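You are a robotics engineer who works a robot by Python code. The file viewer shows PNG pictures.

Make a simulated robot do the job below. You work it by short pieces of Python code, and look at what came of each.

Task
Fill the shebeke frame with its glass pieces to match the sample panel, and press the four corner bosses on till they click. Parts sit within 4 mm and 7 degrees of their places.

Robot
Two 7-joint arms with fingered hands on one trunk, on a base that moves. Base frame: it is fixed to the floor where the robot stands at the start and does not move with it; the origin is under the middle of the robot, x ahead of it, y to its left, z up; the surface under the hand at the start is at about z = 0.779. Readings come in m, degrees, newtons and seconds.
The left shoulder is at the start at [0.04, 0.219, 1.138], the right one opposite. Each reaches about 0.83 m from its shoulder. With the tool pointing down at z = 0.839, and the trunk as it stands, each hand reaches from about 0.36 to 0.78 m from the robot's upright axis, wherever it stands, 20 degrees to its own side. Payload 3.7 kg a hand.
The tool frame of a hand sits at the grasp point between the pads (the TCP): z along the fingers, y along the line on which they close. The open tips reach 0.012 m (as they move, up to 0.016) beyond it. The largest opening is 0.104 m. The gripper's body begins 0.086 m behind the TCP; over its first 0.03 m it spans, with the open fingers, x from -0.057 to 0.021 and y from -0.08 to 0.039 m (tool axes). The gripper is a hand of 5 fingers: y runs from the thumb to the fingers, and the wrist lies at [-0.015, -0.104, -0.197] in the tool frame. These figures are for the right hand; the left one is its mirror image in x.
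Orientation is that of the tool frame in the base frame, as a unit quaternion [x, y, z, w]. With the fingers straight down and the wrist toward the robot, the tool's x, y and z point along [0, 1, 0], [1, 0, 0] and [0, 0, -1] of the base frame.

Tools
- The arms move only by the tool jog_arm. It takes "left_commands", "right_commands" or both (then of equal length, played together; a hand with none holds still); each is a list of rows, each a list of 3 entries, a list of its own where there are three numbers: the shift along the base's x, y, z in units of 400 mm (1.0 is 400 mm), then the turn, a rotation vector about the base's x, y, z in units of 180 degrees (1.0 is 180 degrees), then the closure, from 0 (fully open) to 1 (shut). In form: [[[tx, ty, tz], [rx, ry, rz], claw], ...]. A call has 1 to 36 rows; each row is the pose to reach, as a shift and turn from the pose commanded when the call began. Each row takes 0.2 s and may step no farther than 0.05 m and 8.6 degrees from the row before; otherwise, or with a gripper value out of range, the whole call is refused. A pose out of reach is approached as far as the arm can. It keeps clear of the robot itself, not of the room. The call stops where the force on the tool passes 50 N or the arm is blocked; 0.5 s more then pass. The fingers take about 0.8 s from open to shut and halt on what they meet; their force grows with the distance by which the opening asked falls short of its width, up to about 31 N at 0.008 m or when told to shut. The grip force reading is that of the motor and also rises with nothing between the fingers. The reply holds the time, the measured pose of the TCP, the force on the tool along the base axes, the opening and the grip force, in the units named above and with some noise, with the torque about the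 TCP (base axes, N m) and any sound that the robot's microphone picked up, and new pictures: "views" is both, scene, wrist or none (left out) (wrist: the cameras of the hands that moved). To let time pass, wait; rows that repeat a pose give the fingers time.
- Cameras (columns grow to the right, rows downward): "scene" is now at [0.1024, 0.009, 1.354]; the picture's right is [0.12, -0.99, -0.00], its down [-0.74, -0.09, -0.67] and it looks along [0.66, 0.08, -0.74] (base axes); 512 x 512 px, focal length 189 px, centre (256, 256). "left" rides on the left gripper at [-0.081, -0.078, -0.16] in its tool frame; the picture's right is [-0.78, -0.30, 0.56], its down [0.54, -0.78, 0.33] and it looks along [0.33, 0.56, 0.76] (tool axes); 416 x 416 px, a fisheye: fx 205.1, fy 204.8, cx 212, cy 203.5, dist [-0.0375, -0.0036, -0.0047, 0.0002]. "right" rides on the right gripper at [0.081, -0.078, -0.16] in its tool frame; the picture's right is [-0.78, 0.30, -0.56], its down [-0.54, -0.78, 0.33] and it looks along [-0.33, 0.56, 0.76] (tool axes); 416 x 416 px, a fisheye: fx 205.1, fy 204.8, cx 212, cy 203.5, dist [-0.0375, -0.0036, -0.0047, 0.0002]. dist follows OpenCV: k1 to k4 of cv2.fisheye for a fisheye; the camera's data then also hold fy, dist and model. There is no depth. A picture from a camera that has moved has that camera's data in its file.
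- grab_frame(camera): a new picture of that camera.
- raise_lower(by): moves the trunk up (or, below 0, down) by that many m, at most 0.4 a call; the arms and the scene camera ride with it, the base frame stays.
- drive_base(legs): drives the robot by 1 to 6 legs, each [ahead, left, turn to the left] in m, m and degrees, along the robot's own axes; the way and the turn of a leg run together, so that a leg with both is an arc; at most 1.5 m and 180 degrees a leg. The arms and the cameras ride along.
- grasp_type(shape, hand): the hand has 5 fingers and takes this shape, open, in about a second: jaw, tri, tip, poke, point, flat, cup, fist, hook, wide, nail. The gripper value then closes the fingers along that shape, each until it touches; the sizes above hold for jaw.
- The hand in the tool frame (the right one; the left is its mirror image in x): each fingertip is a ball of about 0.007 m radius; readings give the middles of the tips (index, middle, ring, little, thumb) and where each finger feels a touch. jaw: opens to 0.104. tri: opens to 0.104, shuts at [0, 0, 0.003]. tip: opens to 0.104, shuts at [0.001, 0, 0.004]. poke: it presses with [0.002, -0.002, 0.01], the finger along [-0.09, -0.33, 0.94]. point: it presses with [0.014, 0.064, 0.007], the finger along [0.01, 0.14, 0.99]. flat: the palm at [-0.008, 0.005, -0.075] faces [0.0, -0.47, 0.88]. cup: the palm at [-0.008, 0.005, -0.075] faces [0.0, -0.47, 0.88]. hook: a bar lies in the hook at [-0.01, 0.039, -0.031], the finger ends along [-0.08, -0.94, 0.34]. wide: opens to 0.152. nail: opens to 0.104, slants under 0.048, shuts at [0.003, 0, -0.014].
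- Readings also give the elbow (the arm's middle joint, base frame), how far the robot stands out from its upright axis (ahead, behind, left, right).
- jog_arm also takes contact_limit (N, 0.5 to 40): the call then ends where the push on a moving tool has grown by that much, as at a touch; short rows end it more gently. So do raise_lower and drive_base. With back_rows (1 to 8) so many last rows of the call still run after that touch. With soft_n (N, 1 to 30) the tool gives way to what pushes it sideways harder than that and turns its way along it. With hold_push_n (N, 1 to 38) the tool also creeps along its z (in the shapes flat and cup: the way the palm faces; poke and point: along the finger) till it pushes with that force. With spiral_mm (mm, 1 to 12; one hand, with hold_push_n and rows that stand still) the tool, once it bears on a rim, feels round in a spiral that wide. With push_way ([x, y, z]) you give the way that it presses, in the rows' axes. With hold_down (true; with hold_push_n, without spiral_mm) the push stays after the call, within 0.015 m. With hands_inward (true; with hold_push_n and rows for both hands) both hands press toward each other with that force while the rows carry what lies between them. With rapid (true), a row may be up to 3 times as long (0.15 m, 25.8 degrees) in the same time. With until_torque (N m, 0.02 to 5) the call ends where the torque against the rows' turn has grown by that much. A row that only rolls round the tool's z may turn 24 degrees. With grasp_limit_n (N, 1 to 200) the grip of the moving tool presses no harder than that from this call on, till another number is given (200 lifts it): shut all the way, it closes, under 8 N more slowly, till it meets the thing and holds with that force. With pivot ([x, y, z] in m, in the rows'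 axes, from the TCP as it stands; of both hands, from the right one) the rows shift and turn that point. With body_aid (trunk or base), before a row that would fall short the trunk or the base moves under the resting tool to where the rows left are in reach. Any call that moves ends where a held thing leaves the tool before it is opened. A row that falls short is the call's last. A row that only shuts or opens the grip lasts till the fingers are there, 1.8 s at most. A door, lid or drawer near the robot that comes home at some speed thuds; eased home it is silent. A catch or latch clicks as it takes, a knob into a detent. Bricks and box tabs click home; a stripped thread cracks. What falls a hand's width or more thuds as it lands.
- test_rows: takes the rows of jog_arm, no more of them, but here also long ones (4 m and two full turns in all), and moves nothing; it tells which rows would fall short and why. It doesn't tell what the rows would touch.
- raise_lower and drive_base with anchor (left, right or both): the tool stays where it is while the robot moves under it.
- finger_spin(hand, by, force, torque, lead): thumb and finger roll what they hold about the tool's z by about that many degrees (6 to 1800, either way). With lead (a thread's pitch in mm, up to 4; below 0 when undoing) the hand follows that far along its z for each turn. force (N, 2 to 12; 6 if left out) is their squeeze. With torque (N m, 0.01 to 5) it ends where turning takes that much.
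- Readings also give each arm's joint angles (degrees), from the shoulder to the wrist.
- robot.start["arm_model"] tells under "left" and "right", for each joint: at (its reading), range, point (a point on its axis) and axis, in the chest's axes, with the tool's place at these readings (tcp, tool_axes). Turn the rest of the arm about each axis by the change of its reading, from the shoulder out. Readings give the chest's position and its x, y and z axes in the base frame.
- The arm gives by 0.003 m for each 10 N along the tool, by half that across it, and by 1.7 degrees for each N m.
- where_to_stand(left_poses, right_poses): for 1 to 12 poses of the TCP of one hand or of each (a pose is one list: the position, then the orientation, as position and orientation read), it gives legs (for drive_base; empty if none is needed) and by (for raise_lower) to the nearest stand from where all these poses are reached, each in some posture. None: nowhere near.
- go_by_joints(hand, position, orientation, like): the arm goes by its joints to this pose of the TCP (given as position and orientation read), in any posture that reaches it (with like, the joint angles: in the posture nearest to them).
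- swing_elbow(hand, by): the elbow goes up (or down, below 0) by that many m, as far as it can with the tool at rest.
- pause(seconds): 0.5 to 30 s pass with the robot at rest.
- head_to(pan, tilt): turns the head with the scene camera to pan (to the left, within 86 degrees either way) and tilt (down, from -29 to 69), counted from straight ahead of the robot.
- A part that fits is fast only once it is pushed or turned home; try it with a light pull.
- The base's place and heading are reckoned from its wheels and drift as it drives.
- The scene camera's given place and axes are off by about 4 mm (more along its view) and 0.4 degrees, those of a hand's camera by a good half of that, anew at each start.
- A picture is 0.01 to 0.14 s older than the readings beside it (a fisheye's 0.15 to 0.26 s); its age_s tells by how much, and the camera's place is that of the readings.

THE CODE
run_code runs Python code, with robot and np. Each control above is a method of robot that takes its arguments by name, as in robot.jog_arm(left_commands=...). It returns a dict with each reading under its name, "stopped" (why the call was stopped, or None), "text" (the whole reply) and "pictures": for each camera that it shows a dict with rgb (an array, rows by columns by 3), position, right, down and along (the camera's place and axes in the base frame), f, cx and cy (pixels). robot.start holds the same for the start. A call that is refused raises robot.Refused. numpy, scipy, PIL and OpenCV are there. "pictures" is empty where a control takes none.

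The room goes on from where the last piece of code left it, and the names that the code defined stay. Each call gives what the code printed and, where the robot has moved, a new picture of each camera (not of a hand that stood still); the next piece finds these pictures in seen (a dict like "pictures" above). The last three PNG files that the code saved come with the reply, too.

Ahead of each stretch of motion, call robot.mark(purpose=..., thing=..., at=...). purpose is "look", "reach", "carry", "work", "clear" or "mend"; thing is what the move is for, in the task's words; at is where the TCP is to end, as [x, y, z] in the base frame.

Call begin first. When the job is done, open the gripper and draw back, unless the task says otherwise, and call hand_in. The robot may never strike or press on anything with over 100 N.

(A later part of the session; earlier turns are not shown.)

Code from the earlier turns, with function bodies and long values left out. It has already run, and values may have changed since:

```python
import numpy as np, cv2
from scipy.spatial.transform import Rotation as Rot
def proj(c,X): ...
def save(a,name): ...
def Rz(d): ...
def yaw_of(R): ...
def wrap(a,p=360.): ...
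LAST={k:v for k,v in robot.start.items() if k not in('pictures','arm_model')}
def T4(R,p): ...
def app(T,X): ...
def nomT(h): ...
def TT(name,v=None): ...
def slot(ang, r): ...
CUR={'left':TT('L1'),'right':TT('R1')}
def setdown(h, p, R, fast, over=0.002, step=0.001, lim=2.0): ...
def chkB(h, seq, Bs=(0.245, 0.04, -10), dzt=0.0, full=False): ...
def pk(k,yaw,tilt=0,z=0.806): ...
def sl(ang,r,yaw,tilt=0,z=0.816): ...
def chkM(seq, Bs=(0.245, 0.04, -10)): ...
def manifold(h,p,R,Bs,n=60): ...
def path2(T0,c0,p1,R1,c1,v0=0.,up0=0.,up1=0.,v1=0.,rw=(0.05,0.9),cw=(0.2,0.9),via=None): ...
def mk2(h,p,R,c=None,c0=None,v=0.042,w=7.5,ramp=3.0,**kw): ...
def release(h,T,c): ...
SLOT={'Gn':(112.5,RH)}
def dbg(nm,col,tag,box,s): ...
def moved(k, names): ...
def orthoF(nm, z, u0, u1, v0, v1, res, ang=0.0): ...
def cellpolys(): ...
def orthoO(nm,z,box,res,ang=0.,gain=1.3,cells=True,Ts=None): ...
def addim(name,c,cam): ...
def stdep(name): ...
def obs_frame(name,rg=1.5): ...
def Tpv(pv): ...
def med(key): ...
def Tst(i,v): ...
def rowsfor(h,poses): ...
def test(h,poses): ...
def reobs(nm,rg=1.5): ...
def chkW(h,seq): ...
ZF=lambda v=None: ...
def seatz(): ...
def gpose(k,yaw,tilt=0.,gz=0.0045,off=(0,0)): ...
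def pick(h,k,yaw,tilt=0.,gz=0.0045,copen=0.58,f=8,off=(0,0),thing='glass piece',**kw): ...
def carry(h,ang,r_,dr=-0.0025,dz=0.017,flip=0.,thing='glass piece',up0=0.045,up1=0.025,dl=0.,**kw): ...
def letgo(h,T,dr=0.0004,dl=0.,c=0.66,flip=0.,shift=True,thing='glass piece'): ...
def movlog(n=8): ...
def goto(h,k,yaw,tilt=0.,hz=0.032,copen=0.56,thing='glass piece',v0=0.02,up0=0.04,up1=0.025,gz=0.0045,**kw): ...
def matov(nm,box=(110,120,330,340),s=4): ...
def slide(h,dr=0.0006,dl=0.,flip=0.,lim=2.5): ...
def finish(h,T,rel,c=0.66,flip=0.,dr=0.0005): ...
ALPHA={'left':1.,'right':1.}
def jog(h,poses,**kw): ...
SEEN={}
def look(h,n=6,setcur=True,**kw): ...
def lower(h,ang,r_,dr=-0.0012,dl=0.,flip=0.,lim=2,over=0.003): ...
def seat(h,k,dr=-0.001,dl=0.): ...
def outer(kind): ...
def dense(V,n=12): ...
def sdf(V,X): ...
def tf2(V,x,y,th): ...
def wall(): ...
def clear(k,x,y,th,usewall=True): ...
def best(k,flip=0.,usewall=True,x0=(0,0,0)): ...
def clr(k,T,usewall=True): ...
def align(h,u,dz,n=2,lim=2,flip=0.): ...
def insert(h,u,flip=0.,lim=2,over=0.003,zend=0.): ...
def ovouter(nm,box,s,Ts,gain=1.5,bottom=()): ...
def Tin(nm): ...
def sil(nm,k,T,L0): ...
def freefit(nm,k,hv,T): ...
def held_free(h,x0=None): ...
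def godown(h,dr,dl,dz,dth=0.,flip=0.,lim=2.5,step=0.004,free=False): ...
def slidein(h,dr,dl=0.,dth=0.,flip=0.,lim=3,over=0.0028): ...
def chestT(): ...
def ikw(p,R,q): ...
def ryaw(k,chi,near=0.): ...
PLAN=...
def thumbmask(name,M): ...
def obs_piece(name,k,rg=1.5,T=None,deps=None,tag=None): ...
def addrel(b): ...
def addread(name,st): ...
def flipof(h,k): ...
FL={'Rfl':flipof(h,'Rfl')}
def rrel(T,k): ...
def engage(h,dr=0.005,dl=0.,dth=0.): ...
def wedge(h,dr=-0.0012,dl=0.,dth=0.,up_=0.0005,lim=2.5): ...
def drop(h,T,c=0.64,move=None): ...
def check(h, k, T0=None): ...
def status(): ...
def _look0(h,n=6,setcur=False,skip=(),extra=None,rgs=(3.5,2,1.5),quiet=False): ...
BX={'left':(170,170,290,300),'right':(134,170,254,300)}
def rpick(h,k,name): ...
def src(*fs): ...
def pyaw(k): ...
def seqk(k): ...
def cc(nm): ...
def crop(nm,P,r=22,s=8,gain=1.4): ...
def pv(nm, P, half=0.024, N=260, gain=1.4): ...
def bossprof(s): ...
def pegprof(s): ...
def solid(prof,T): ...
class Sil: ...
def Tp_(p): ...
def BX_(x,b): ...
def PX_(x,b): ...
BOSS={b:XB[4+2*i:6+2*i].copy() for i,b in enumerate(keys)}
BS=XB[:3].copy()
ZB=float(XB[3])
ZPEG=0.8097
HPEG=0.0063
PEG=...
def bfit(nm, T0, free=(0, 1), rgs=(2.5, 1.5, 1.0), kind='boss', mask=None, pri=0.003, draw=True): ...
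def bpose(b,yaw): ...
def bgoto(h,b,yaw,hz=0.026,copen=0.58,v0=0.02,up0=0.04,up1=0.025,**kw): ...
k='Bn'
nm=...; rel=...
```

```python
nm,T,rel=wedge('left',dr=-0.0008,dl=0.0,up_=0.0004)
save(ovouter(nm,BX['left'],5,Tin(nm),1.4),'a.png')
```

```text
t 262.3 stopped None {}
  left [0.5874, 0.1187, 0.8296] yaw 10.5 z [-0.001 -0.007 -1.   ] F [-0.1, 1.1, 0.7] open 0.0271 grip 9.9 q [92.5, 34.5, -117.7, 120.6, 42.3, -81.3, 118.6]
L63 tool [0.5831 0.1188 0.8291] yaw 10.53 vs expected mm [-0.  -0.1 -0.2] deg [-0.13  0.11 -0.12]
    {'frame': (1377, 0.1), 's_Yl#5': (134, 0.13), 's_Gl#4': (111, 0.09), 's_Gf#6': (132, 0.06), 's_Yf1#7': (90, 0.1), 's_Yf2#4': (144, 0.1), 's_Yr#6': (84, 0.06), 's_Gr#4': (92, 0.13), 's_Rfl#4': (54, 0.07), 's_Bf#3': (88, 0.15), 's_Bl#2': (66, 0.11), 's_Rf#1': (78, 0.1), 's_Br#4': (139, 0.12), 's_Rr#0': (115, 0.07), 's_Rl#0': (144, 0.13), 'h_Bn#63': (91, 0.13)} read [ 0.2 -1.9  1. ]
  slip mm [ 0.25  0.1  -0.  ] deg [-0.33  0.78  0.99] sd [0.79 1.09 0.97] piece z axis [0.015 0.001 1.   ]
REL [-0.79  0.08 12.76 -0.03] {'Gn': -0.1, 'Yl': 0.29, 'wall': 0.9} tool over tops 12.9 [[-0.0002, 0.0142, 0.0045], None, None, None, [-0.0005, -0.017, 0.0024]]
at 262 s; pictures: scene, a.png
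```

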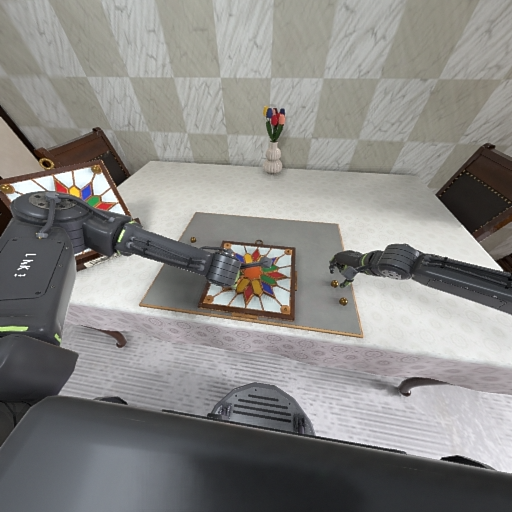

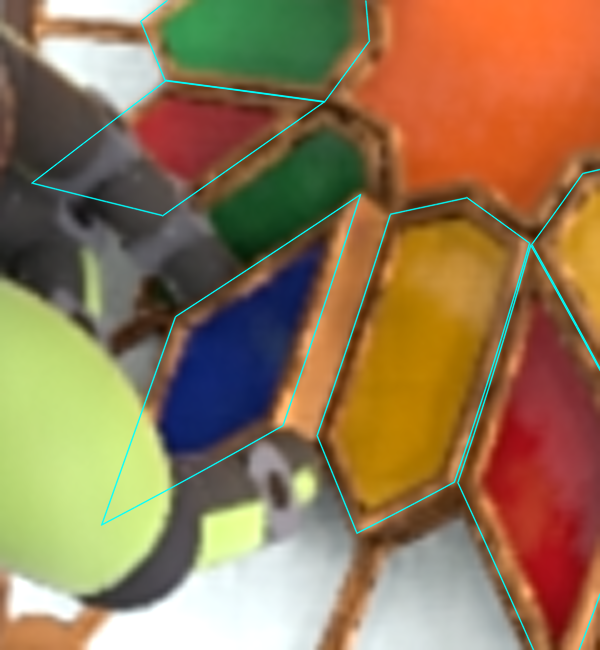

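```python
nm,Tf=drop('left',T)
save(ovouter(nm,BX['left'],5,Tin(nm),1.4),'a.png')
```

```text
t 263.7 stopped None {}
  left [0.5875, 0.1187, 0.8298] yaw 10.6 z [ 0.002 -0.007 -1.   ] F [0.1, 0.0, 0.8] open 0.0376 grip 0.1 q [92.5, 34.5, -117.7, 120.6, 42.3, -81.3, 118.6]
{}
   Gn shifted by [ 0.76 -0.43 -0.1 ] n 97
   Yl shifted by [-0.14 -0.33  0.71] n 134
  free fit Bn [-0.09  0.89  1.97  0.83] z axis [0.056 0.029 0.998] sd z 2.3 n 98 0.1
L64 tool [0.5838 0.1183 0.8296] yaw 10.53 vs expected mm [ 0.7 -0.5  0.5] deg [-0.05 -0.02 -0.04]
    {'frame': (1383, 0.12), 's_Gn#8': (97, 0.14), 's_Yl#6': (134, 0.11), 's_Gl#4': (111, 0.06), 's_Gf#6': (132, 0.08), 's_Yf1#7': (90, 0.08), 's_Yf2#4': (143, 0.08), 's_Yr#6': (84, 0.07), 's_Gr#4': (92, 0.13), 's_Rfl#4': (49, 0.09), 's_Bf#3': (88, 0.1), 's_Bl#2': (74, 0.11), 's_Rf#1': (77, 0.06), 's_Br#4': (139, 0.14), 's_Rr#0': (115, 0.08), 's_Rl#0': (141, 0.17), 's_Bn#0': (98, 0.18)} read [-0.4 -1.4  0.7]
  seated fit [ 0.58 -0.29  0.    0.65] 98 0.18
at 264 s; pictures: scene, left, a.png
```

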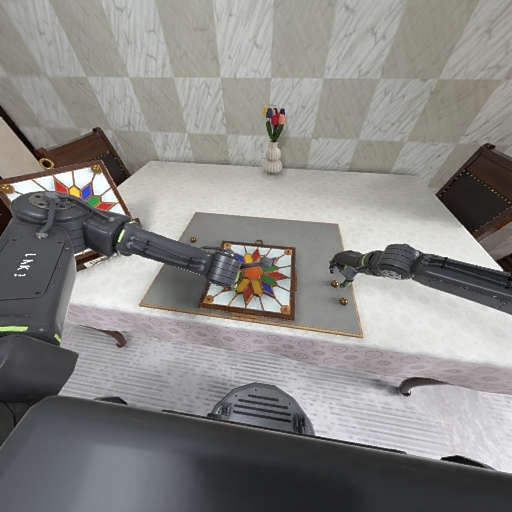

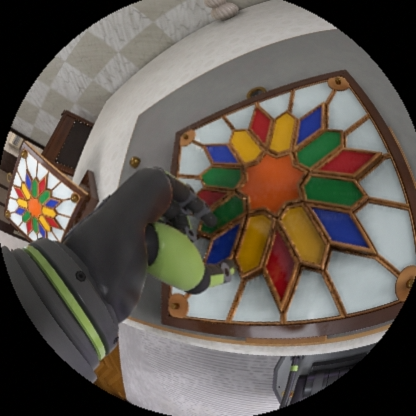

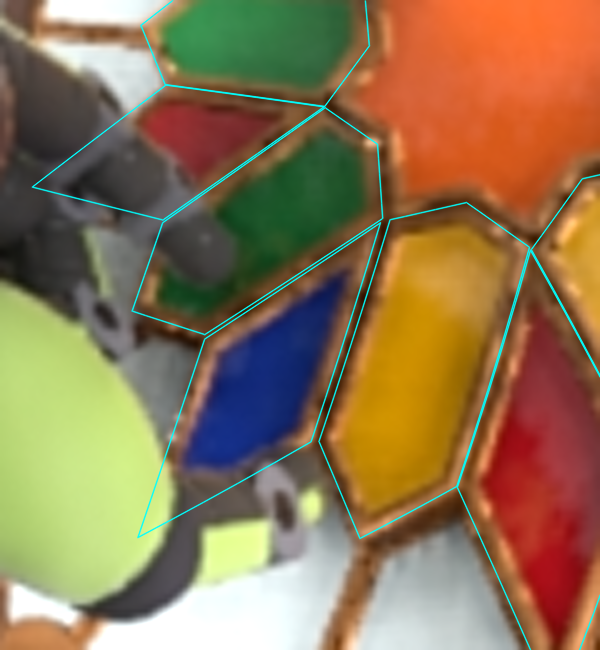

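```python
nm,im=bgoto('left','l1',-10.7)
if nm:
    save(im,'a.png'); status()
    Tn=Tin(nm); u=proj(cc(nm),np.array([slot(135,0.07)[0]]))[0]; box=(int(u[0])-60,int(u[1])-60,int(u[0])+60,int(u[1])+60)
    print(box); save(ovouter(nm,box,6,Tn,1.3),'b.png')
```

```text
t 265.7 stopped None {}
  left [0.6799, 0.2205, 0.8287] yaw -10.9 z [ 0.003  0.005 -1.   ] F [0.0, -0.1, 1.1] open 0.0423 grip 0.0 q [97.8, 53.8, -122.8, 106.9, 45.5, -46.2, 75.9]
   Rfl shifted by [-0.28  0.42  0.17] n 141
   Bn shifted by [-0.36  0.33 -0.18] n 155
L65 tool [0.6789 0.2204 0.8291] yaw -10.74 vs expected mm [ 0.5 -0.6 -1.2] deg [ 0.29 -0.04 -0.04]
    {'frame': (1110, 0.1), 's_Gn#8': (146, 0.07), 's_Yl#6': (131, 0.12), 's_Gl#4': (59, 0.12), 's_Yf1#7': (92, 0.08), 's_Yr#6': (109, 0.04), 's_Gr#4': (128, 0.11), 's_Rfl#5': (141, 0.07), 's_Bf#3': (76, 0.13), 's_Bl#2': (111, 0.24), 's_Rf#1': (90, 0.07), 's_Bn#1': (155, 0.06)} read [-0.   1.3 -0. ]
  boss fit [0.6757 0.2193 0.7908] shift [-1.7  -1.97] n 6 inl 5 med 0.11
placed {'Gn': [0.83, -0.42, 0.24], 'Yl': [-0.03, 0.5, 0.17], 'Gl': [1.11, -0.29, 0.78], 'Gf': [0.82, -0.54, -0.04], 'Yf1': [1.1, -0.09, 0.35], 'Yf2': [0.32, 0.2, -0.07], 'Yr': [0.78, 0.22, 0.11], 'Gr': [0.75, 0.27, 0.04], 'Rfl': [0.7, -0.03, 0.07], 'Bf': [-0.54, -0.19, 0.71], 'Bl': [-0.36, -0.04, -0.33], 'Rf': [-0.16, 0.05, 0.37], 'Br': [0.79, 0.07, -0.11], 'Rr': [0.2, 0.11, 0.94], 'Rl': [-0.24, 0.52, 0.1], 'Bn': [1.02, -0.14, 0.48]} dzp [0.0083]
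(312, 177, 432, 297)
at 266 s; pictures: scene, left, a.png, b.png
```

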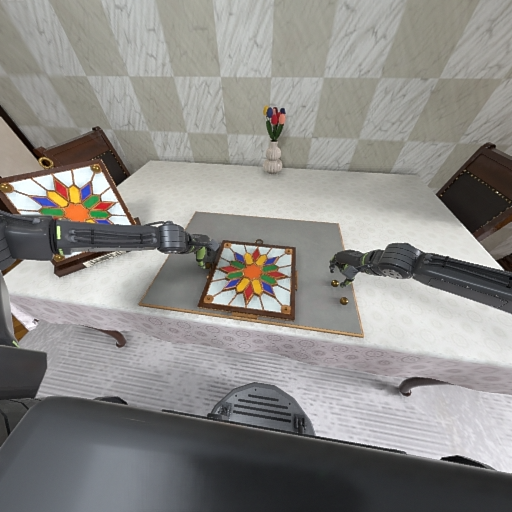

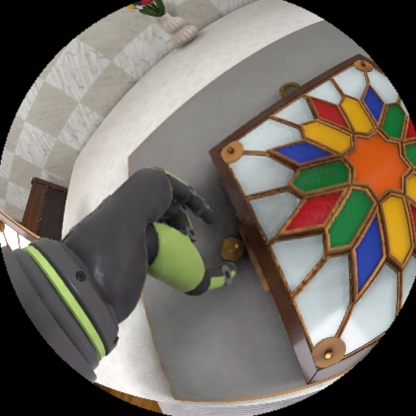

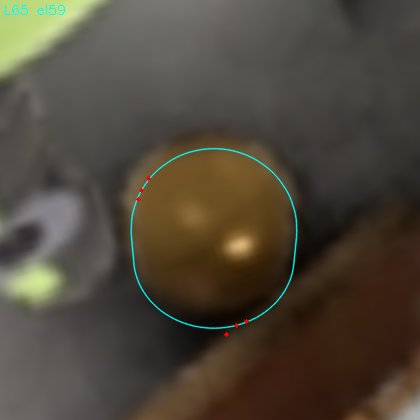

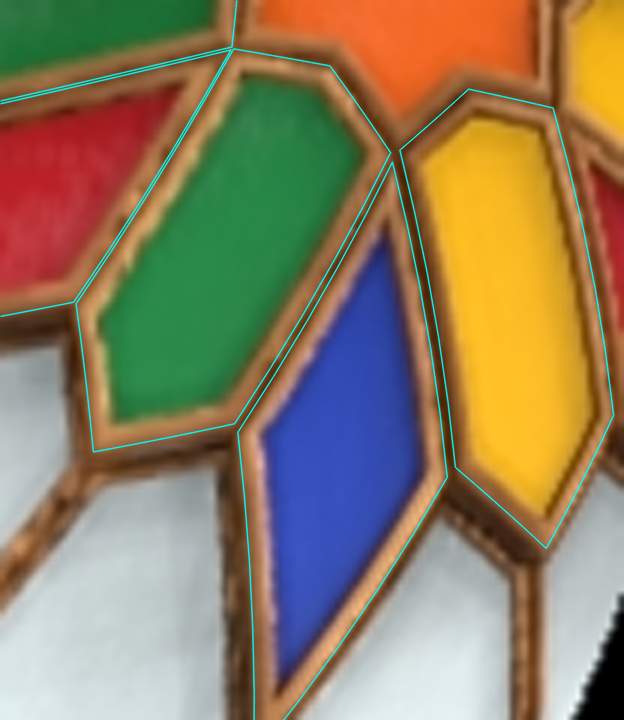

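```python
def _measure(s,X,rg,kind):
    S,U=s.sup(X); t=np.arange(-rg-1,rg+1.01,0.125)*s.px; C=s.samp((U[:,None]+t[None,:,None]*s.n[:,None]).reshape(-1,2)).reshape(len(S),len(t),3)
    G=C[:,8:]-C[:,:-8]; tm=(t[8:]+t[:-8])/2; thr=8
    if kind=='boss': g=G[...,2]
    elif kind=='bossany':
        L=G.mean(2); Cc=G-L[...,None]; g=np.sqrt(L**2+3*(Cc**2).sum(2)); thr=5
    else: g=G[...,0]-0.3*G[...,1]+0.5*G[...,2]
    i=g.argmax(1); s.ok=(i>0)&(i<g.shape[1]-1)&(g.max(1)>thr); s.m=S+tm[i]; s.g=g.max(1)
Sil.measure=_measure
T,im=bfit('L65',Tp_(np.r_[BOSS['l1'],ZB]),kind='bossany'); T,im2=bfit('R65',Tp_(np.r_[BOSS['r1'],ZB]),kind='bossany')
BH={}
def nofing(h,nm):
    # leave out the outline's stretch that the thumb hides
    Tt=TT(nm); tips=np.array(LAST[h+'_fingertips'])
    def mask(S,T):
        Su,U=S.sup(solid(bossprof(BS),T)); ok=np.ones(len(U),bool)
        for tp,rr in ((tips[4],0.0095),):
            for s_ in (0,0.006,0.012,0.02):
                c=S.uv(app(Tt,np.array([tp+np.array([0,-0.2,-1])*s_])))[0]; ok&=np.linalg.norm(U-c,axis=1)>rr
        return ok
    return mask
def bpick(h,b,yaw,f=15,copen=0.58):
    ALPHA[h]=0.6; look(h,quiet=True); p,R=bpose(b,yaw)
    robot.mark(purpose='reach',thing='corner boss',at=[float(x) for x in p])
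    d=CUR[h][2,3]-p[2]; ps=mk2(h,p,R,copen,v=0.022,ramp=2,v1=min(0.016,d*.5),cw=(0,0.9))
    r=jog(h,ps+[(p,R,1.0)],grasp_limit_n=f); print('  touch',r.get(h+'_touch'),'tips',r[h+'_fingertips'][0],r[h+'_fingertips'][4])
    nm=look(h,quiet=True); T,im=bfit(nm,Tp_(np.r_[BOSS[b],ZB]),kind='bossany',mask=nofing(h,nm)); BH[h]=np.linalg.inv(TT(nm))@T
    print('  boss in tool mm',(BH[h][:3,3]*1e3).round(1)); return r,nm,im
r,nm,im3=bpick('right','r1',15)
save(np.hstack([im,im2,im3]),'a.png')
```

```text
boss fit [0.6778 0.2213 0.7908] shift [0.33 0.08] n 44 inl 26 med 0.19
  boss fit [ 0.5781 -0.2286  0.7908] shift [-0.06  0.09] n 43 inl 42 med 0.16
R66 tool [ 0.5801 -0.2279  0.8308] yaw 14.82 vs expected mm [0.7 0.5 0.5] deg [-0.06 -0.14 -0.11]
t 268.7 stopped None {}
  right [0.5814, -0.2283, 0.8047] yaw 14.9 z [ 0.004 -0.001 -1.   ] F [-1.2, 0.9, 2.0] open 0.0176 grip 14.8 q [76.7, 56.5, -99.9, 107.0, 50.1, -41.6, 43.7]
  touch [[0.0012, 0.0101, 0.0038], None, None, None, [-0.0008, -0.0132, 0.005]] tips [0.0001, 0.0148, 0.0036] [-0.0002, -0.0184, 0.0031]
R67 tool [ 0.5791 -0.2292  0.8046] yaw 14.80 vs expected mm [-0.1 -0.7  0.3] deg [-0.07 -0.24 -0.2 ]
  boss fit [ 0.5778 -0.2281  0.7908] shift [-0.36  0.67] n 35 inl 30 med 0.14
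  boss in tool mm [ 1.5 -1.  13.8]
at 269 s; pictures: scene, right, a.png
```

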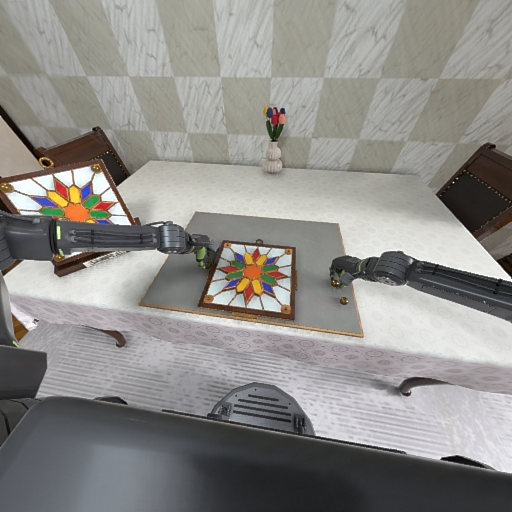

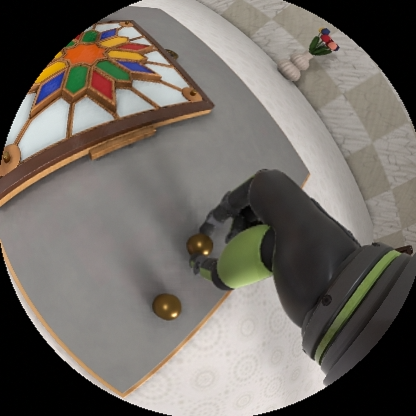

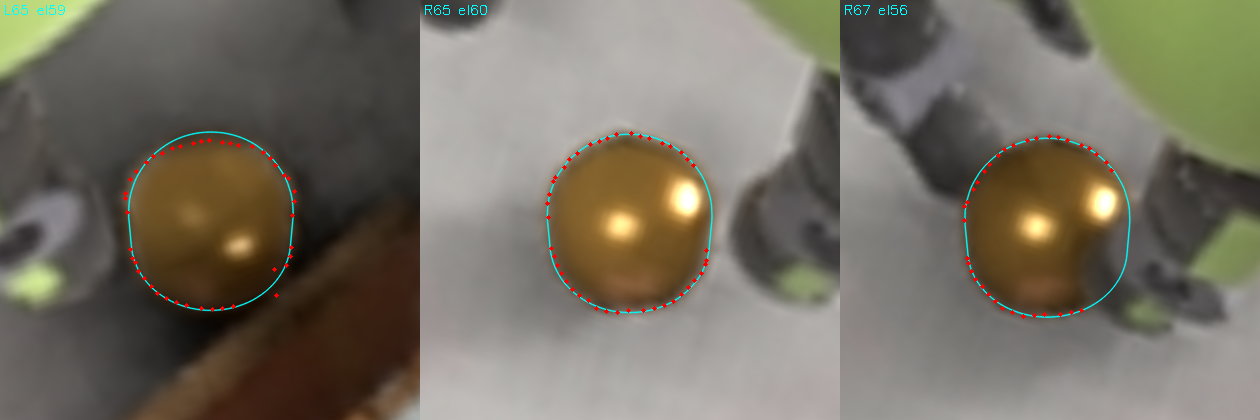

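```python
def btool(h,pg,dz,yaw=None,off=(0,0)):
    # tool pose that has the boss upright over the peg, its bottom dz over the disc
    R=CUR[h][:3,:3]; a=R@BH[h][:3,2]; ax=np.cross(a,[0,0,1.]); R=Rot.from_rotvec(ax).as_matrix()@R
    if yaw is not None: R=Rz(wrap(yaw-yaw_of(R)))@R
    return np.r_[PEG[pg]+np.array(off),ZPEG+dz]-R@BH[h][:3,3],R
def blook(h,pg,free=(0,1),upd_=True):
    nm=look(h,quiet=True); T,im=bfit(nm,TT(nm)@BH[h],free=free,kind='bossany',mask=nofing(h,nm),rgs=(2,1.2,1.),pri=0.002)
    if upd_: BH[h]=np.linalg.inv(TT(nm))@T
    print('  boss vs peg mm',((T[:3,3]-np.r_[PEG[pg],ZPEG])*1e3).round(2),'in tool',((np.linalg.inv(TT(nm))@T)[:3,3]*1e3).round(2),'axis',T[:3,2].round(3)); return nm,T,im
def bcarry(h,pg,yaw=None,dz=0.012,up0=0.045,up1=0.025,**kw):
    p,R=btool(h,pg,dz,yaw)
    ps=mk2(h,p+[0,0,0.006],R,v0=0.015,up0=up0,up1=up1,v1=0.004,**kw)+[(p+[0,0,0.002],R,1.0),(p,R,1.0)]; tx=test(h,ps)
    if not tx.startswith('every'): print(tx); return None,None,None
    robot.mark(purpose='carry',thing='corner boss',at=[float(x) for x in p-[0,0,dz]]); r=jog(h,ps); print('  touch',r.get(h+'_touch'))
    return blook(h,pg)
nm,T,im=bcarry('right','FR')
if nm: save(im,'a.png')
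```

```text
t 271.2 stopped None {}
  right [0.7298, -0.0871, 0.8363] yaw 14.9 z [ 0.003 -0.002 -1.   ] F [0.6, -0.7, -0.5] open 0.0172 grip 14.6 q [81.0, 21.1, -96.1, 72.6, 61.6, -47.1, 39.1]
  touch [[0.0008, 0.0103, 0.0043], None, None, None, [-0.0002, -0.0122, 0.0049]]
R68 tool [ 0.7282 -0.0883  0.8375] yaw 14.84 vs expected mm [2.4 2.2 2. ] deg [-0.03  0.07 -0.02]
  boss fit [ 0.7272 -0.0871  0.8237] shift [0.29 0.06] n 21 inl 14 med 0.24
  boss vs peg mm [ 2.67  2.27 14.  ] in tool [ 1.44 -0.67 13.76] axis [0.001 0.    1.   ]
at 271 s; pictures: scene, right, a.png
```

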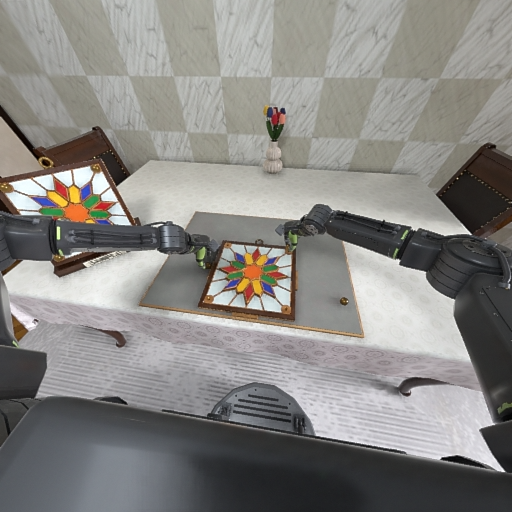

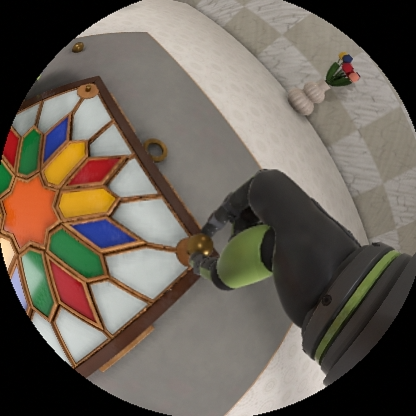

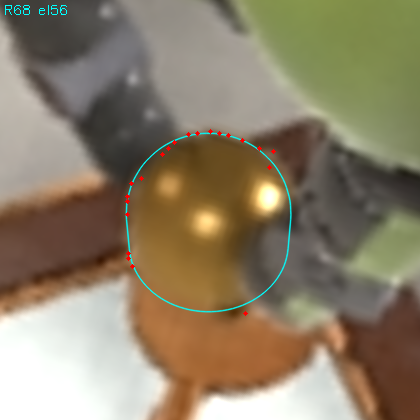

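```python
def bnear(h,pg,dz=HPEG+0.002,off=(0,0)):
    p,R=btool(h,pg,dz,off=off); c=CUR[h][:3,3]
    ps=[(np.r_[p[:2],c[2]+(p[2]-c[2])*0.4],R,1.0),(p,R,1.0)]
    r=jog(h,ps); print('  touch',r.get(h+'_touch')); return blook(h,pg)
nm,T,im=bnear('right','FR'); save(im,'a.png')
```

```text
t 271.9 stopped None {}
  right [0.7291, -0.0882, 0.833] yaw 14.9 z [ 0.003 -0.002 -1.   ] F [0.9, -0.8, -0.6] open 0.0172 grip 14.7 q [80.5, 21.2, -96.2, 72.7, 61.0, -46.6, 39.4]
  touch [[0.0012, 0.0098, 0.0041], None, None, None, [0.0001, -0.0124, 0.0051]]
R69 tool [ 0.7267 -0.0889  0.8326] yaw 14.84 vs expected mm [1.2 1.7 0.8] deg [-0.    0.04 -0.01]
  boss fit [ 0.7258 -0.088   0.8188] shift [ 0.09 -0.3 ] n 20 inl 13 med 0.22
  boss vs peg mm [1.32 1.37 9.14] in tool [ 1.14 -0.66 13.76] axis [0.001 0.    1.   ]
at 272 s; pictures: scene, right, a.png
```

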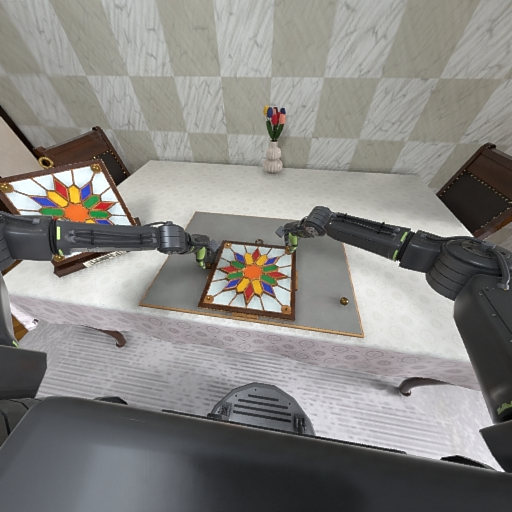

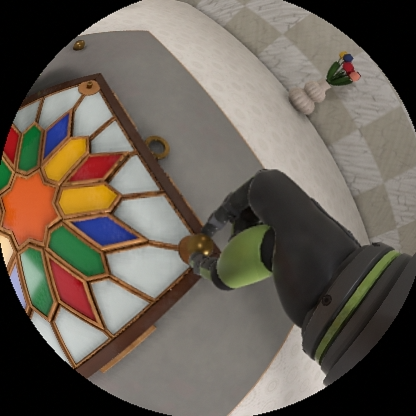

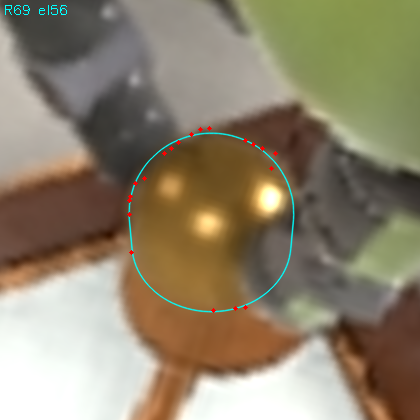

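```python
def bdown(h,pg,off=(0,0),lim=3.,zend=-0.001,a=1.):
    CUR[h][:3,3]+=a*(SEEN[h][:3,3]-CUR[h][:3,3])
    p,R=btool(h,pg,0,off=off); z=CUR[h][2,3]-0.0008; ps=[]
    while z>p[2]+zend: ps.append((np.r_[p[:2],z],R,1.0)); z-=0.001
    robot.mark(purpose='carry',thing='corner boss',at=[float(x) for x in p])
    r=jog(h,ps,contact_limit=lim); print('  touch',r.get(h+'_touch'),{a:b for a,b in r.items() if 'sound' in a or 'heard' in a}); return (r,)+blook(h,pg)
r,nm,T,im=bdown('right','FR'); save(im,'a.png'); print(r['text'])
```

```text
t 274.5 stopped stopped in row 10 (right hand): the force on the tool changed by as much as {'heard': 'snap'}
  right [0.7271, -0.0906, 0.8241] yaw 14.9 z [ 0.003 -0.002 -1.   ] F [2.1, 1.4, -0.1] open 0.0173 grip 15.0 q [79.6, 21.6, -96.2, 73.1, 60.0, -46.2, 39.9]
  touch [[-0.0001, 0.0118, 0.0063], None, None, None, [0.0009, -0.0106, 0.0048]] {'heard': 'snap'}
R70 tool [ 0.7244 -0.0905  0.8231] yaw 14.89 vs expected mm [-1.  -0.2  0.3] deg [0.03 0.1  0.05]
  boss fit [ 0.724  -0.0891  0.8093] shift [0.53 0.4 ] n 24 inl 15 med 0.24
  boss vs peg mm [-0.51  0.25 -0.36] in tool [ 1.39 -0.04 13.77] axis [ 0.002 -0.     1.   ]
time: 274.5
left_position: [0.6818, 0.2217, 0.8286]
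left_orientation: [0.77, 0.638, 0.002, -0.002]
left_ft_force: [-0.2, 0.0, 0.7]
left_ft_torque: [-0.03, -0.03, -0.01]
left_opening: 0.0423
left_gripper_force: 0.0
left_shape: tip
left_fingertips: [[0.0002, 0.0283, 0.0032], [0.0082, -0.0043, -0.0468], [0.0253, -0.0065, -0.055], [0.0359, -0.0088, -0.0624], [0.0, -0.0295, 0.0031]]
left_joint angles: [97.8, 53.9, -122.8, 107.1, 45.2, -46.4, 76.2]
left_elbow: [0.4373, 0.4767, 1.1504]
right_position: [0.7271, -0.0906, 0.8241]
right_orientation: [0.61, 0.793, 0.0, 0.002]
right_ft_force: [2.1, 1.4, -0.1]
right_ft_torque: [0.0, 0.01, 0.03]
right_opening: 0.0173
right_gripper_force: 15.0
right_shape: tip
right_fingertips: [[0.0002, 0.0151, 0.0039], [-0.009, -0.0022, -0.059], [-0.0245, -0.0037, -0.0663], [-0.0374, -0.0045, -0.0721], [0.0007, -0.0166, 0.0019]]
right_touch: [[-0.0001, 0.0118, 0.0063], -, -, -, [0.0009, -0.0106, 0.0048]]
right_joint angles: [79.6, 21.6, -96.2, 73.1, 60.0, -46.2, 39.9]
right_elbow: [0.4022, -0.3102, 1.0833]
right joints allow a turn about the tool's z of: [90.0, -60.0]
trunk travel left (down, up): [-0.373, 0.098]
robot x, y, heading: [0.1216, 0.0582, -9.5]
stands out: [0.668, 0.36, 0.544, 0.386]
chest position: [0.1278, 0.0568, 1.1441]
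chest axes: [[0.9862, -0.1658, -0.003], [0.1658, 0.9862, -0.0012], [0.0032, 0.0007, 1.0]]
head pan, tilt: [7.1, 48.0]
heard: snap
stopped in row 10 (right hand): the force on the tool changed by as much as was asked; the commanded pose now lies on the row's line, as far along as the tool got
at 275 s; pictures: scene, right, a.png
```

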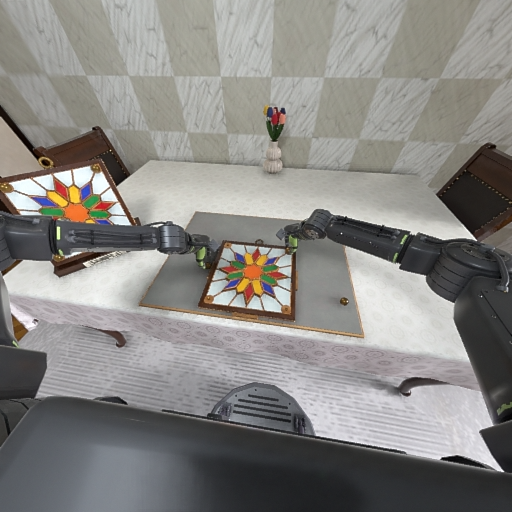

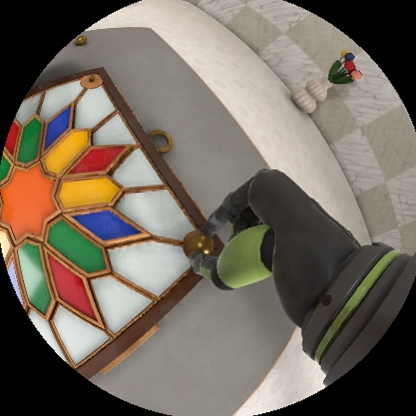

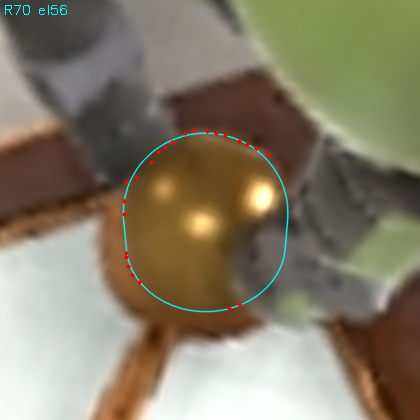

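```python
def bpull(h,pg,lim=2.5,n=6,st=0.0007):
    p,R=CUR[h][:3,3].copy(),CUR[h][:3,:3].copy(); f0=LAST[h+'_ft_force']
    robot.mark(purpose='work',thing='corner boss',at=[float(x) for x in p])
    r=jog(h,[(p+[0,0,st*(i+1)],R,1.0) for i in range(n)],contact_limit=lim); print('  before',f0,'touch',r.get(h+'_touch'),r.get('heard'))
    nm=look(h,quiet=True); T,im=bfit(nm,Tp_(np.r_[PEG[pg],ZPEG]),free=(2,),kind='bossany',mask=nofing(h,nm),rgs=(2,1.2,1.)); return r,nm,T,im
r,nm,T,im=bpull('right','FR'); save(im,'a.png')
```

```text
t 275.9 stopped stopped in row 4 (right hand): the force on the tool changed by as much as  {}
  right [0.7262, -0.0893, 0.8244] yaw 14.9 z [ 0.004 -0.001 -1.   ] F [1.6, 2.1, -0.3] open 0.0174 grip 5.0 q [79.7, 21.6, -96.2, 73.2, 59.9, -46.3, 39.9]
  before [2.1, 1.4, -0.1] touch [[0.0005, 0.013, 0.0051], None, None, None, [-0.0004, -0.0107, 0.0057]] None
R71 tool [ 0.7243 -0.0907  0.8244] yaw 14.81 vs expected mm [-0.4 -0.3 -1.5] deg [ 0.02 -0.06 -0.06]
  boss fit [ 0.7245 -0.0894  0.8086] shift [-1.07] n 22 inl 14 med 0.23
at 276 s; pictures: scene, a.png
```

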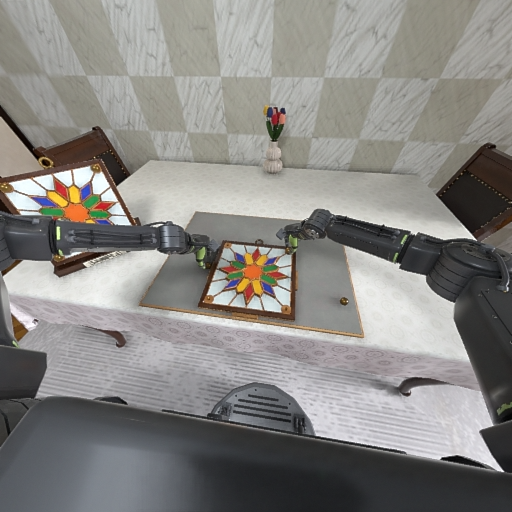

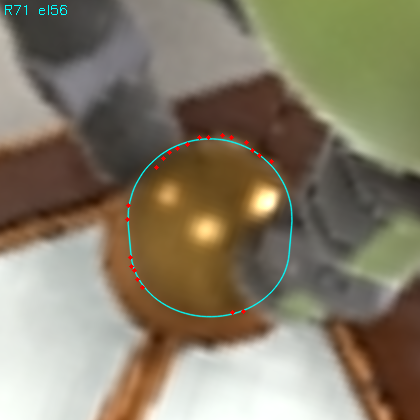

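```python
def brel(h,c=0.62):
    p,R=CUR[h][:3,3].copy(),CUR[h][:3,:3].copy(); robot.mark(purpose='clear',thing='corner boss',at=[float(x) for x in p]); r=jog(h,[(p,R,c)]); print('  touch',r.get(h+'_touch'),r.get('heard')); return r
def bgoto(h,b,yaw,hz=0.026,copen=0.58,v0=0.02,up0=0.04,up1=0.025,**kw):
    p,R=bpose(b,yaw); ps=mk2(h,p+[0,0,hz],R,copen,v0=v0,up0=up0,up1=up1,**kw); tx=test(h,ps)
    if not tx.startswith('every'): print(tx); return None,None
    robot.mark(purpose='reach',thing='corner boss',at=[float(x) for x in p]); jog(h,ps)
    nm=look(h,quiet=True); T,im=bfit(nm,Tp_(np.r_[BOSS[b],ZB]),kind='bossany'); return nm,im
r=brel('right')
nm,im=bgoto('right','r2',15)
if nm: save(im,'a.png')
```

```text
t 277.2 stopped None {}
  right [0.7252, -0.0891, 0.8246] yaw 14.9 z [ 0.003 -0.002 -1.   ] F [0.0, -0.5, -1.4] open 0.0416 grip 0.1 q [79.6, 21.7, -96.2, 73.4, 59.8, -46.3, 40.1]
  touch None None
t 279.9 stopped None {}
  right [0.5135, -0.2385, 0.8319] yaw 15.3 z [ 0.002 -0.001 -1.   ] F [0.9, -0.5, 0.4] open 0.0446 grip 0.1 q [75.8, 68.6, -97.8, 122.3, 47.9, -45.4, 44.8]
R72 tool [ 0.5111 -0.2394  0.8315] yaw 15.26 vs expected mm [-0.4 -3.   1.2] deg [-0.04 -0.08  0.26]
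  boss fit [ 0.5106 -0.2361  0.7908] shift [0.16 0.51] n 44 inl 43 med 0.11
at 280 s; pictures: scene, right, a.png
```

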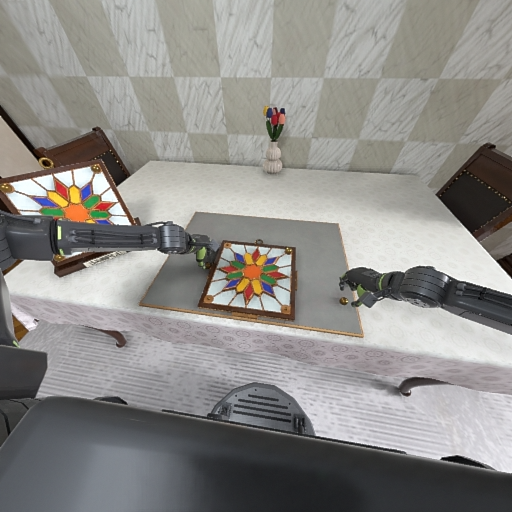

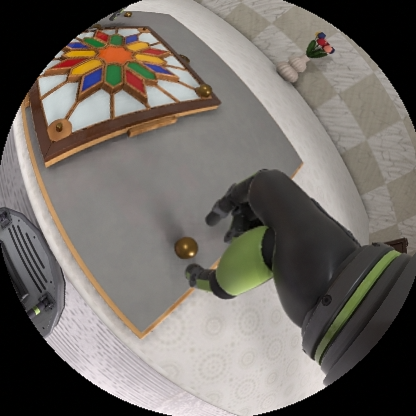

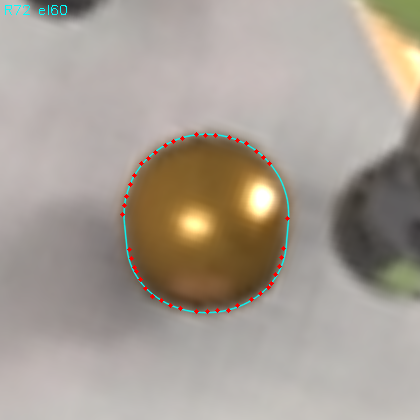

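```python
BOSS['r2']=np.array([0.5106,-0.2362])
def bok(r,h): tc=r.get(h+'_touch'); return bool(0.014<r[h+'_opening']<0.024 and r[h+'_gripper_force']>8 and tc and tc[0] and tc[4] and abs(BH[h][0,3])<0.003 and 0.0115<BH[h][2,3]<0.0155)
r,nm,im=bpick('right','r2',15); ok=bok(r,'right'); print(ok); ims=[im]
if ok:
    nm,T,im=bcarry('right','NR',dz=0.011)
    if nm: ims.append(im)
save(np.hstack(ims),'a.png')
```

```text
R73 tool [ 0.5111 -0.2394  0.8315] yaw 15.26 vs expected mm [-0.3 -2.1  0.8] deg [-0.02 -0.04  0.13]
t 283.5 stopped None {}
  right [0.5131, -0.2363, 0.8063] yaw 15.0 z [-0.002  0.001 -1.   ] F [-0.2, 0.1, 2.0] open 0.0181 grip 5.5 q [74.0, 66.8, -100.4, 120.5, 42.5, -43.2, 48.9]
  touch [[0.0011, 0.0046, 0.0054], None, None, None, [-0.002, -0.0169, 0.0051]] tips [0.0022, 0.0093, 0.0029] [-0.0016, -0.0225, 0.0017]
R74 tool [ 0.5108 -0.2362  0.8057] yaw 14.79 vs expected mm [-0.8 -0.3  1.4] deg [-0.02  0.04 -0.21]
  boss fit [ 0.5056 -0.2378  0.7908] shift [-4.95 -1.59] n 31 inl 26 med 0.16
  boss in tool mm [-0.2 -5.4 14.9]
False
at 283 s; pictures: scene, right, a.png
```

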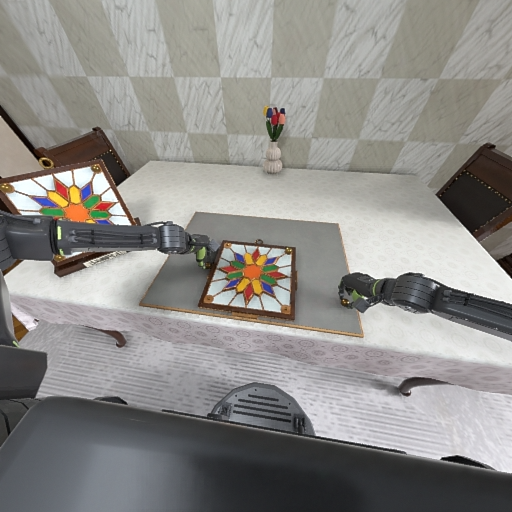

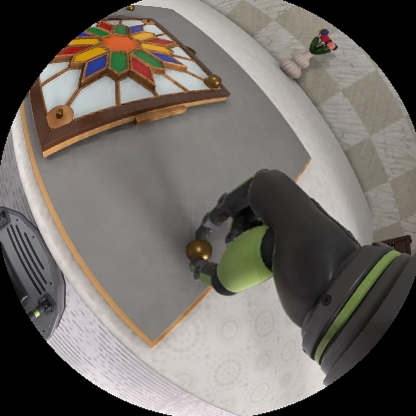

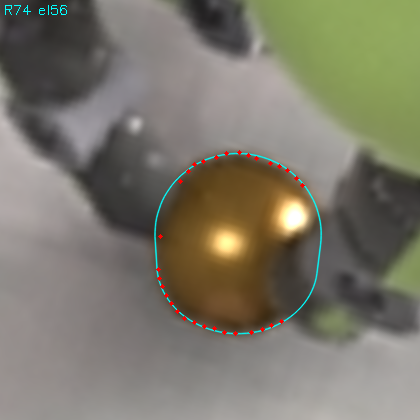

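```python
h='right'; BG=0.0127
BOSS['r2']=np.array([0.5056,-0.2378]); CUR[h][:3,3]=SEEN[h][:3,3]
p,R=bpose('r2',yaw_of(CUR[h][:3,:3])); R=CUR[h][:3,:3].copy(); c=CUR[h][:3,3].copy(); print(p-c)
robot.mark(purpose='mend',thing='corner boss',at=[float(x) for x in p])
ps=[(c,R,0.62),(np.r_[p[:2],(c[2]+p[2])/2],R,0.62),(p,R,0.62),(p,R,1.0)]
r=jog(h,ps,grasp_limit_n=15); print('  touch',r.get(h+'_touch'),'tips',r[h+'_fingertips'][0],r[h+'_fingertips'][4])
nm=look(h,quiet=True); T,im=bfit(nm,Tp_(np.r_[BOSS['r2'],ZB]),kind='bossany',mask=nofing(h,nm),rgs=(4,2.5,1.5,1.)); BH[h]=np.linalg.inv(TT(nm))@T
print('  boss in tool mm',(BH[h][:3,3]*1e3).round(1),bok(r,h)); save(im,'a.png')
```

```text
[-0.00422087 -0.00132315 -0.00219143]
t 287.8 stopped None {}
  right [0.5099, -0.2366, 0.8036] yaw 15.0 z [-0.002  0.001 -1.   ] F [-2.0, -0.4, 1.9] open 0.0197 grip 14.7 q [73.4, 67.0, -100.4, 120.6, 41.9, -43.0, 49.2]
  touch [[-0.0001, 0.0103, 0.0035], None, None, None, [-0.0012, -0.0128, 0.0031]] tips [0.0002, 0.0147, 0.0029] [-0.0009, -0.017, 0.0033]
R75 tool [ 0.5078 -0.2367  0.803 ] yaw 14.75 vs expected mm [ 1.2  0.9 -0.5] deg [-0.05  0.1  -0.1 ]
  boss fit [ 0.5078 -0.2387  0.7908] shift [ 2.19 -0.87] n 32 inl 32 med 0.16
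  boss in tool mm [-1.9 -0.5 12.2] True
at 288 s; pictures: scene, right, a.png
```

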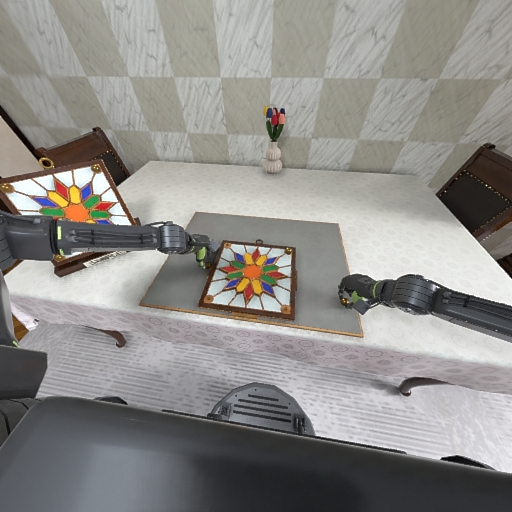

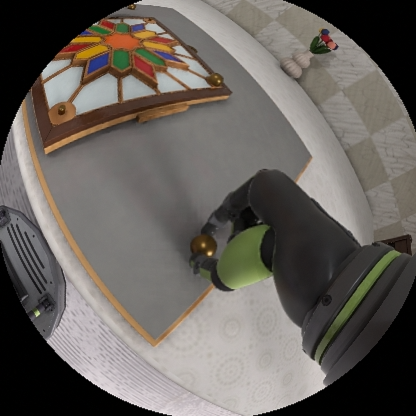

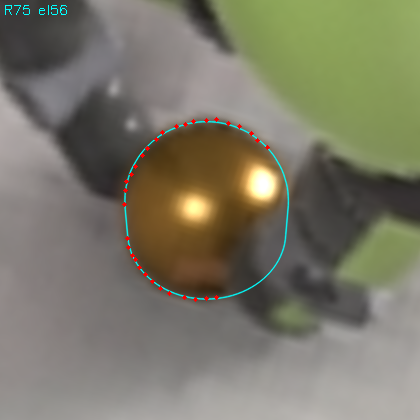

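```python
nm,T,im=bcarry('right','NR',dz=0.0105)
if nm: save(im,'a.png')
```

```text
t 291.1 stopped None {}
  right [0.4863, -0.0413, 0.8316] yaw 15.0 z [ 0.  0. -1.] F [-0.5, 0.7, 0.5] open 0.0194 grip 15.0 q [73.1, 34.9, -98.5, 129.6, 31.3, -75.5, 78.6]
  touch [[-0.0002, 0.0103, 0.003], None, None, None, [-0.001, -0.0124, 0.0044]]
R76 tool [ 0.485  -0.0411  0.831 ] yaw 14.75 vs expected mm [ 0.2  1.1 -1.5] deg [-0.01  0.02 -0.04]
  boss fit [ 0.4845 -0.0428  0.8188] shift [-0.49  0.2 ] n 28 inl 22 med 0.14
  boss vs peg mm [-0.26  1.28  9.05] in tool [-1.6  -0.89 12.21] axis [0. 0. 1.]
at 291 s; pictures: scene, right, a.png
```

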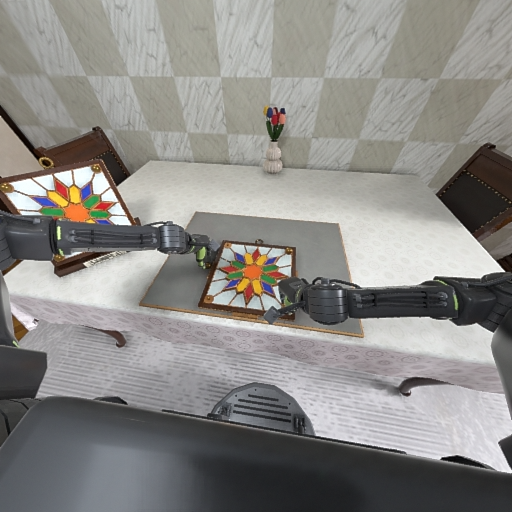

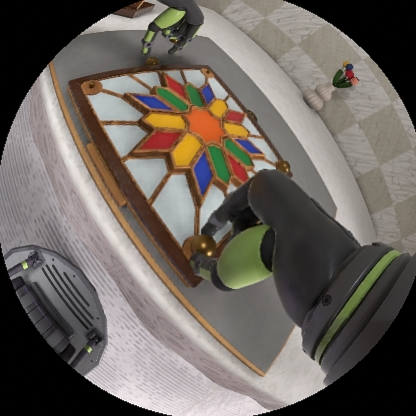

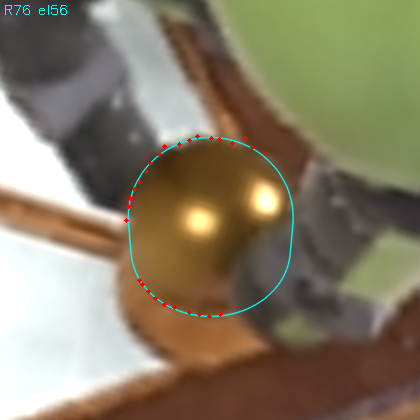

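```python
r,nm,T,im=bdown('right','NR',lim=4.,zend=-0.002,a=0.8); save(im,'a.png')
```

```text
t 293.8 stopped stopped in row 11 (right hand): the force on the tool changed by as much as {}
  right [0.4855, -0.0423, 0.8228] yaw 15.0 z [-0.003 -0.    -1.   ] F [-1.9, -1.9, 0.4] open 0.0182 grip 14.7 q [71.9, 34.9, -99.1, 128.9, 29.8, -74.9, 78.6]
  touch [[0.0002, 0.0095, 0.0027], None, None, None, [-0.0007, -0.0115, 0.0042]] {}
R77 tool [ 0.4841 -0.0422  0.8225] yaw 14.75 vs expected mm [-1.2  0.2  2.1] deg [-0.01  0.06 -0.02]
  boss fit [ 0.4838 -0.044   0.8103] shift [ 0.22 -0.03] n 30 inl 24 med 0.24
  boss vs peg mm [-0.94  0.15  0.59] in tool [-1.68 -0.69 12.21] axis [0.001 0.    1.   ]
at 294 s; pictures: scene, right, a.png
```

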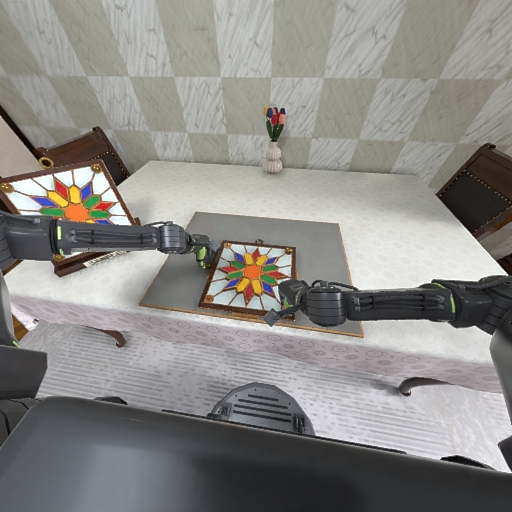

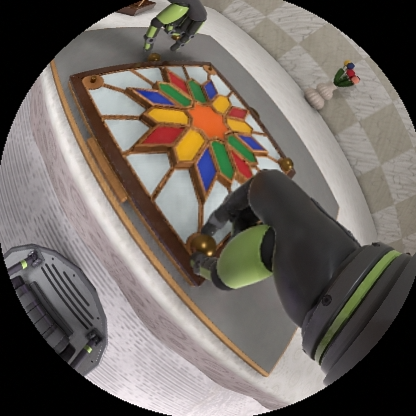

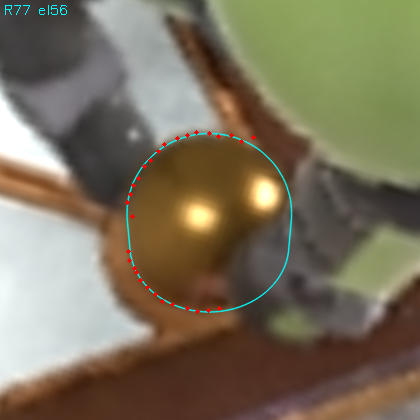

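```python
def bpress(h,pg,lim=10.,n=7,st=0.0008,off=(0,0)):
    p,R=CUR[h][:3,3].copy(),CUR[h][:3,:3].copy()
    robot.mark(purpose='work',thing='corner boss',at=[float(x) for x in p-[0,0,0.001]])
    r=jog(h,[(p+[off[0],off[1],-st*(i+1)],R,1.0) for i in range(n)],contact_limit=lim); print('  touch',r.get(h+'_touch'),'heard',r.get('heard'))
    nm=look(h,quiet=True); T,im=bfit(nm,Tp_(np.r_[PEG[pg],ZPEG]),free=(2,),kind='bossany',mask=nofing(h,nm),rgs=(2,1.2,1.)); return r,nm,T,im
r,nm,T,im=bpress('right','NR'); save(im,'a.png')
```

```text
t 295.4 stopped None {'heard': 'snap'}
  right [0.487, -0.0419, 0.8215] yaw 15.0 z [-0.003 -0.    -1.   ] F [-1.7, -2.6, 7.6] open 0.0181 grip 15.1 q [71.5, 34.9, -99.2, 128.6, 29.4, -74.6, 78.5]
  touch [[0.0004, 0.0122, 0.0044], None, None, None, [-0.0003, -0.0128, 0.0053]] heard snap
R78 tool [ 0.484  -0.0422  0.8203] yaw 14.74 vs expected mm [-0.4 -0.   3.4] deg [ 0.05 -0.03 -0.01]
  boss fit [ 0.4848 -0.0441  0.8082] shift [-1.52] n 30 inl 17 med 0.19
at 295 s; pictures: scene, a.png
```

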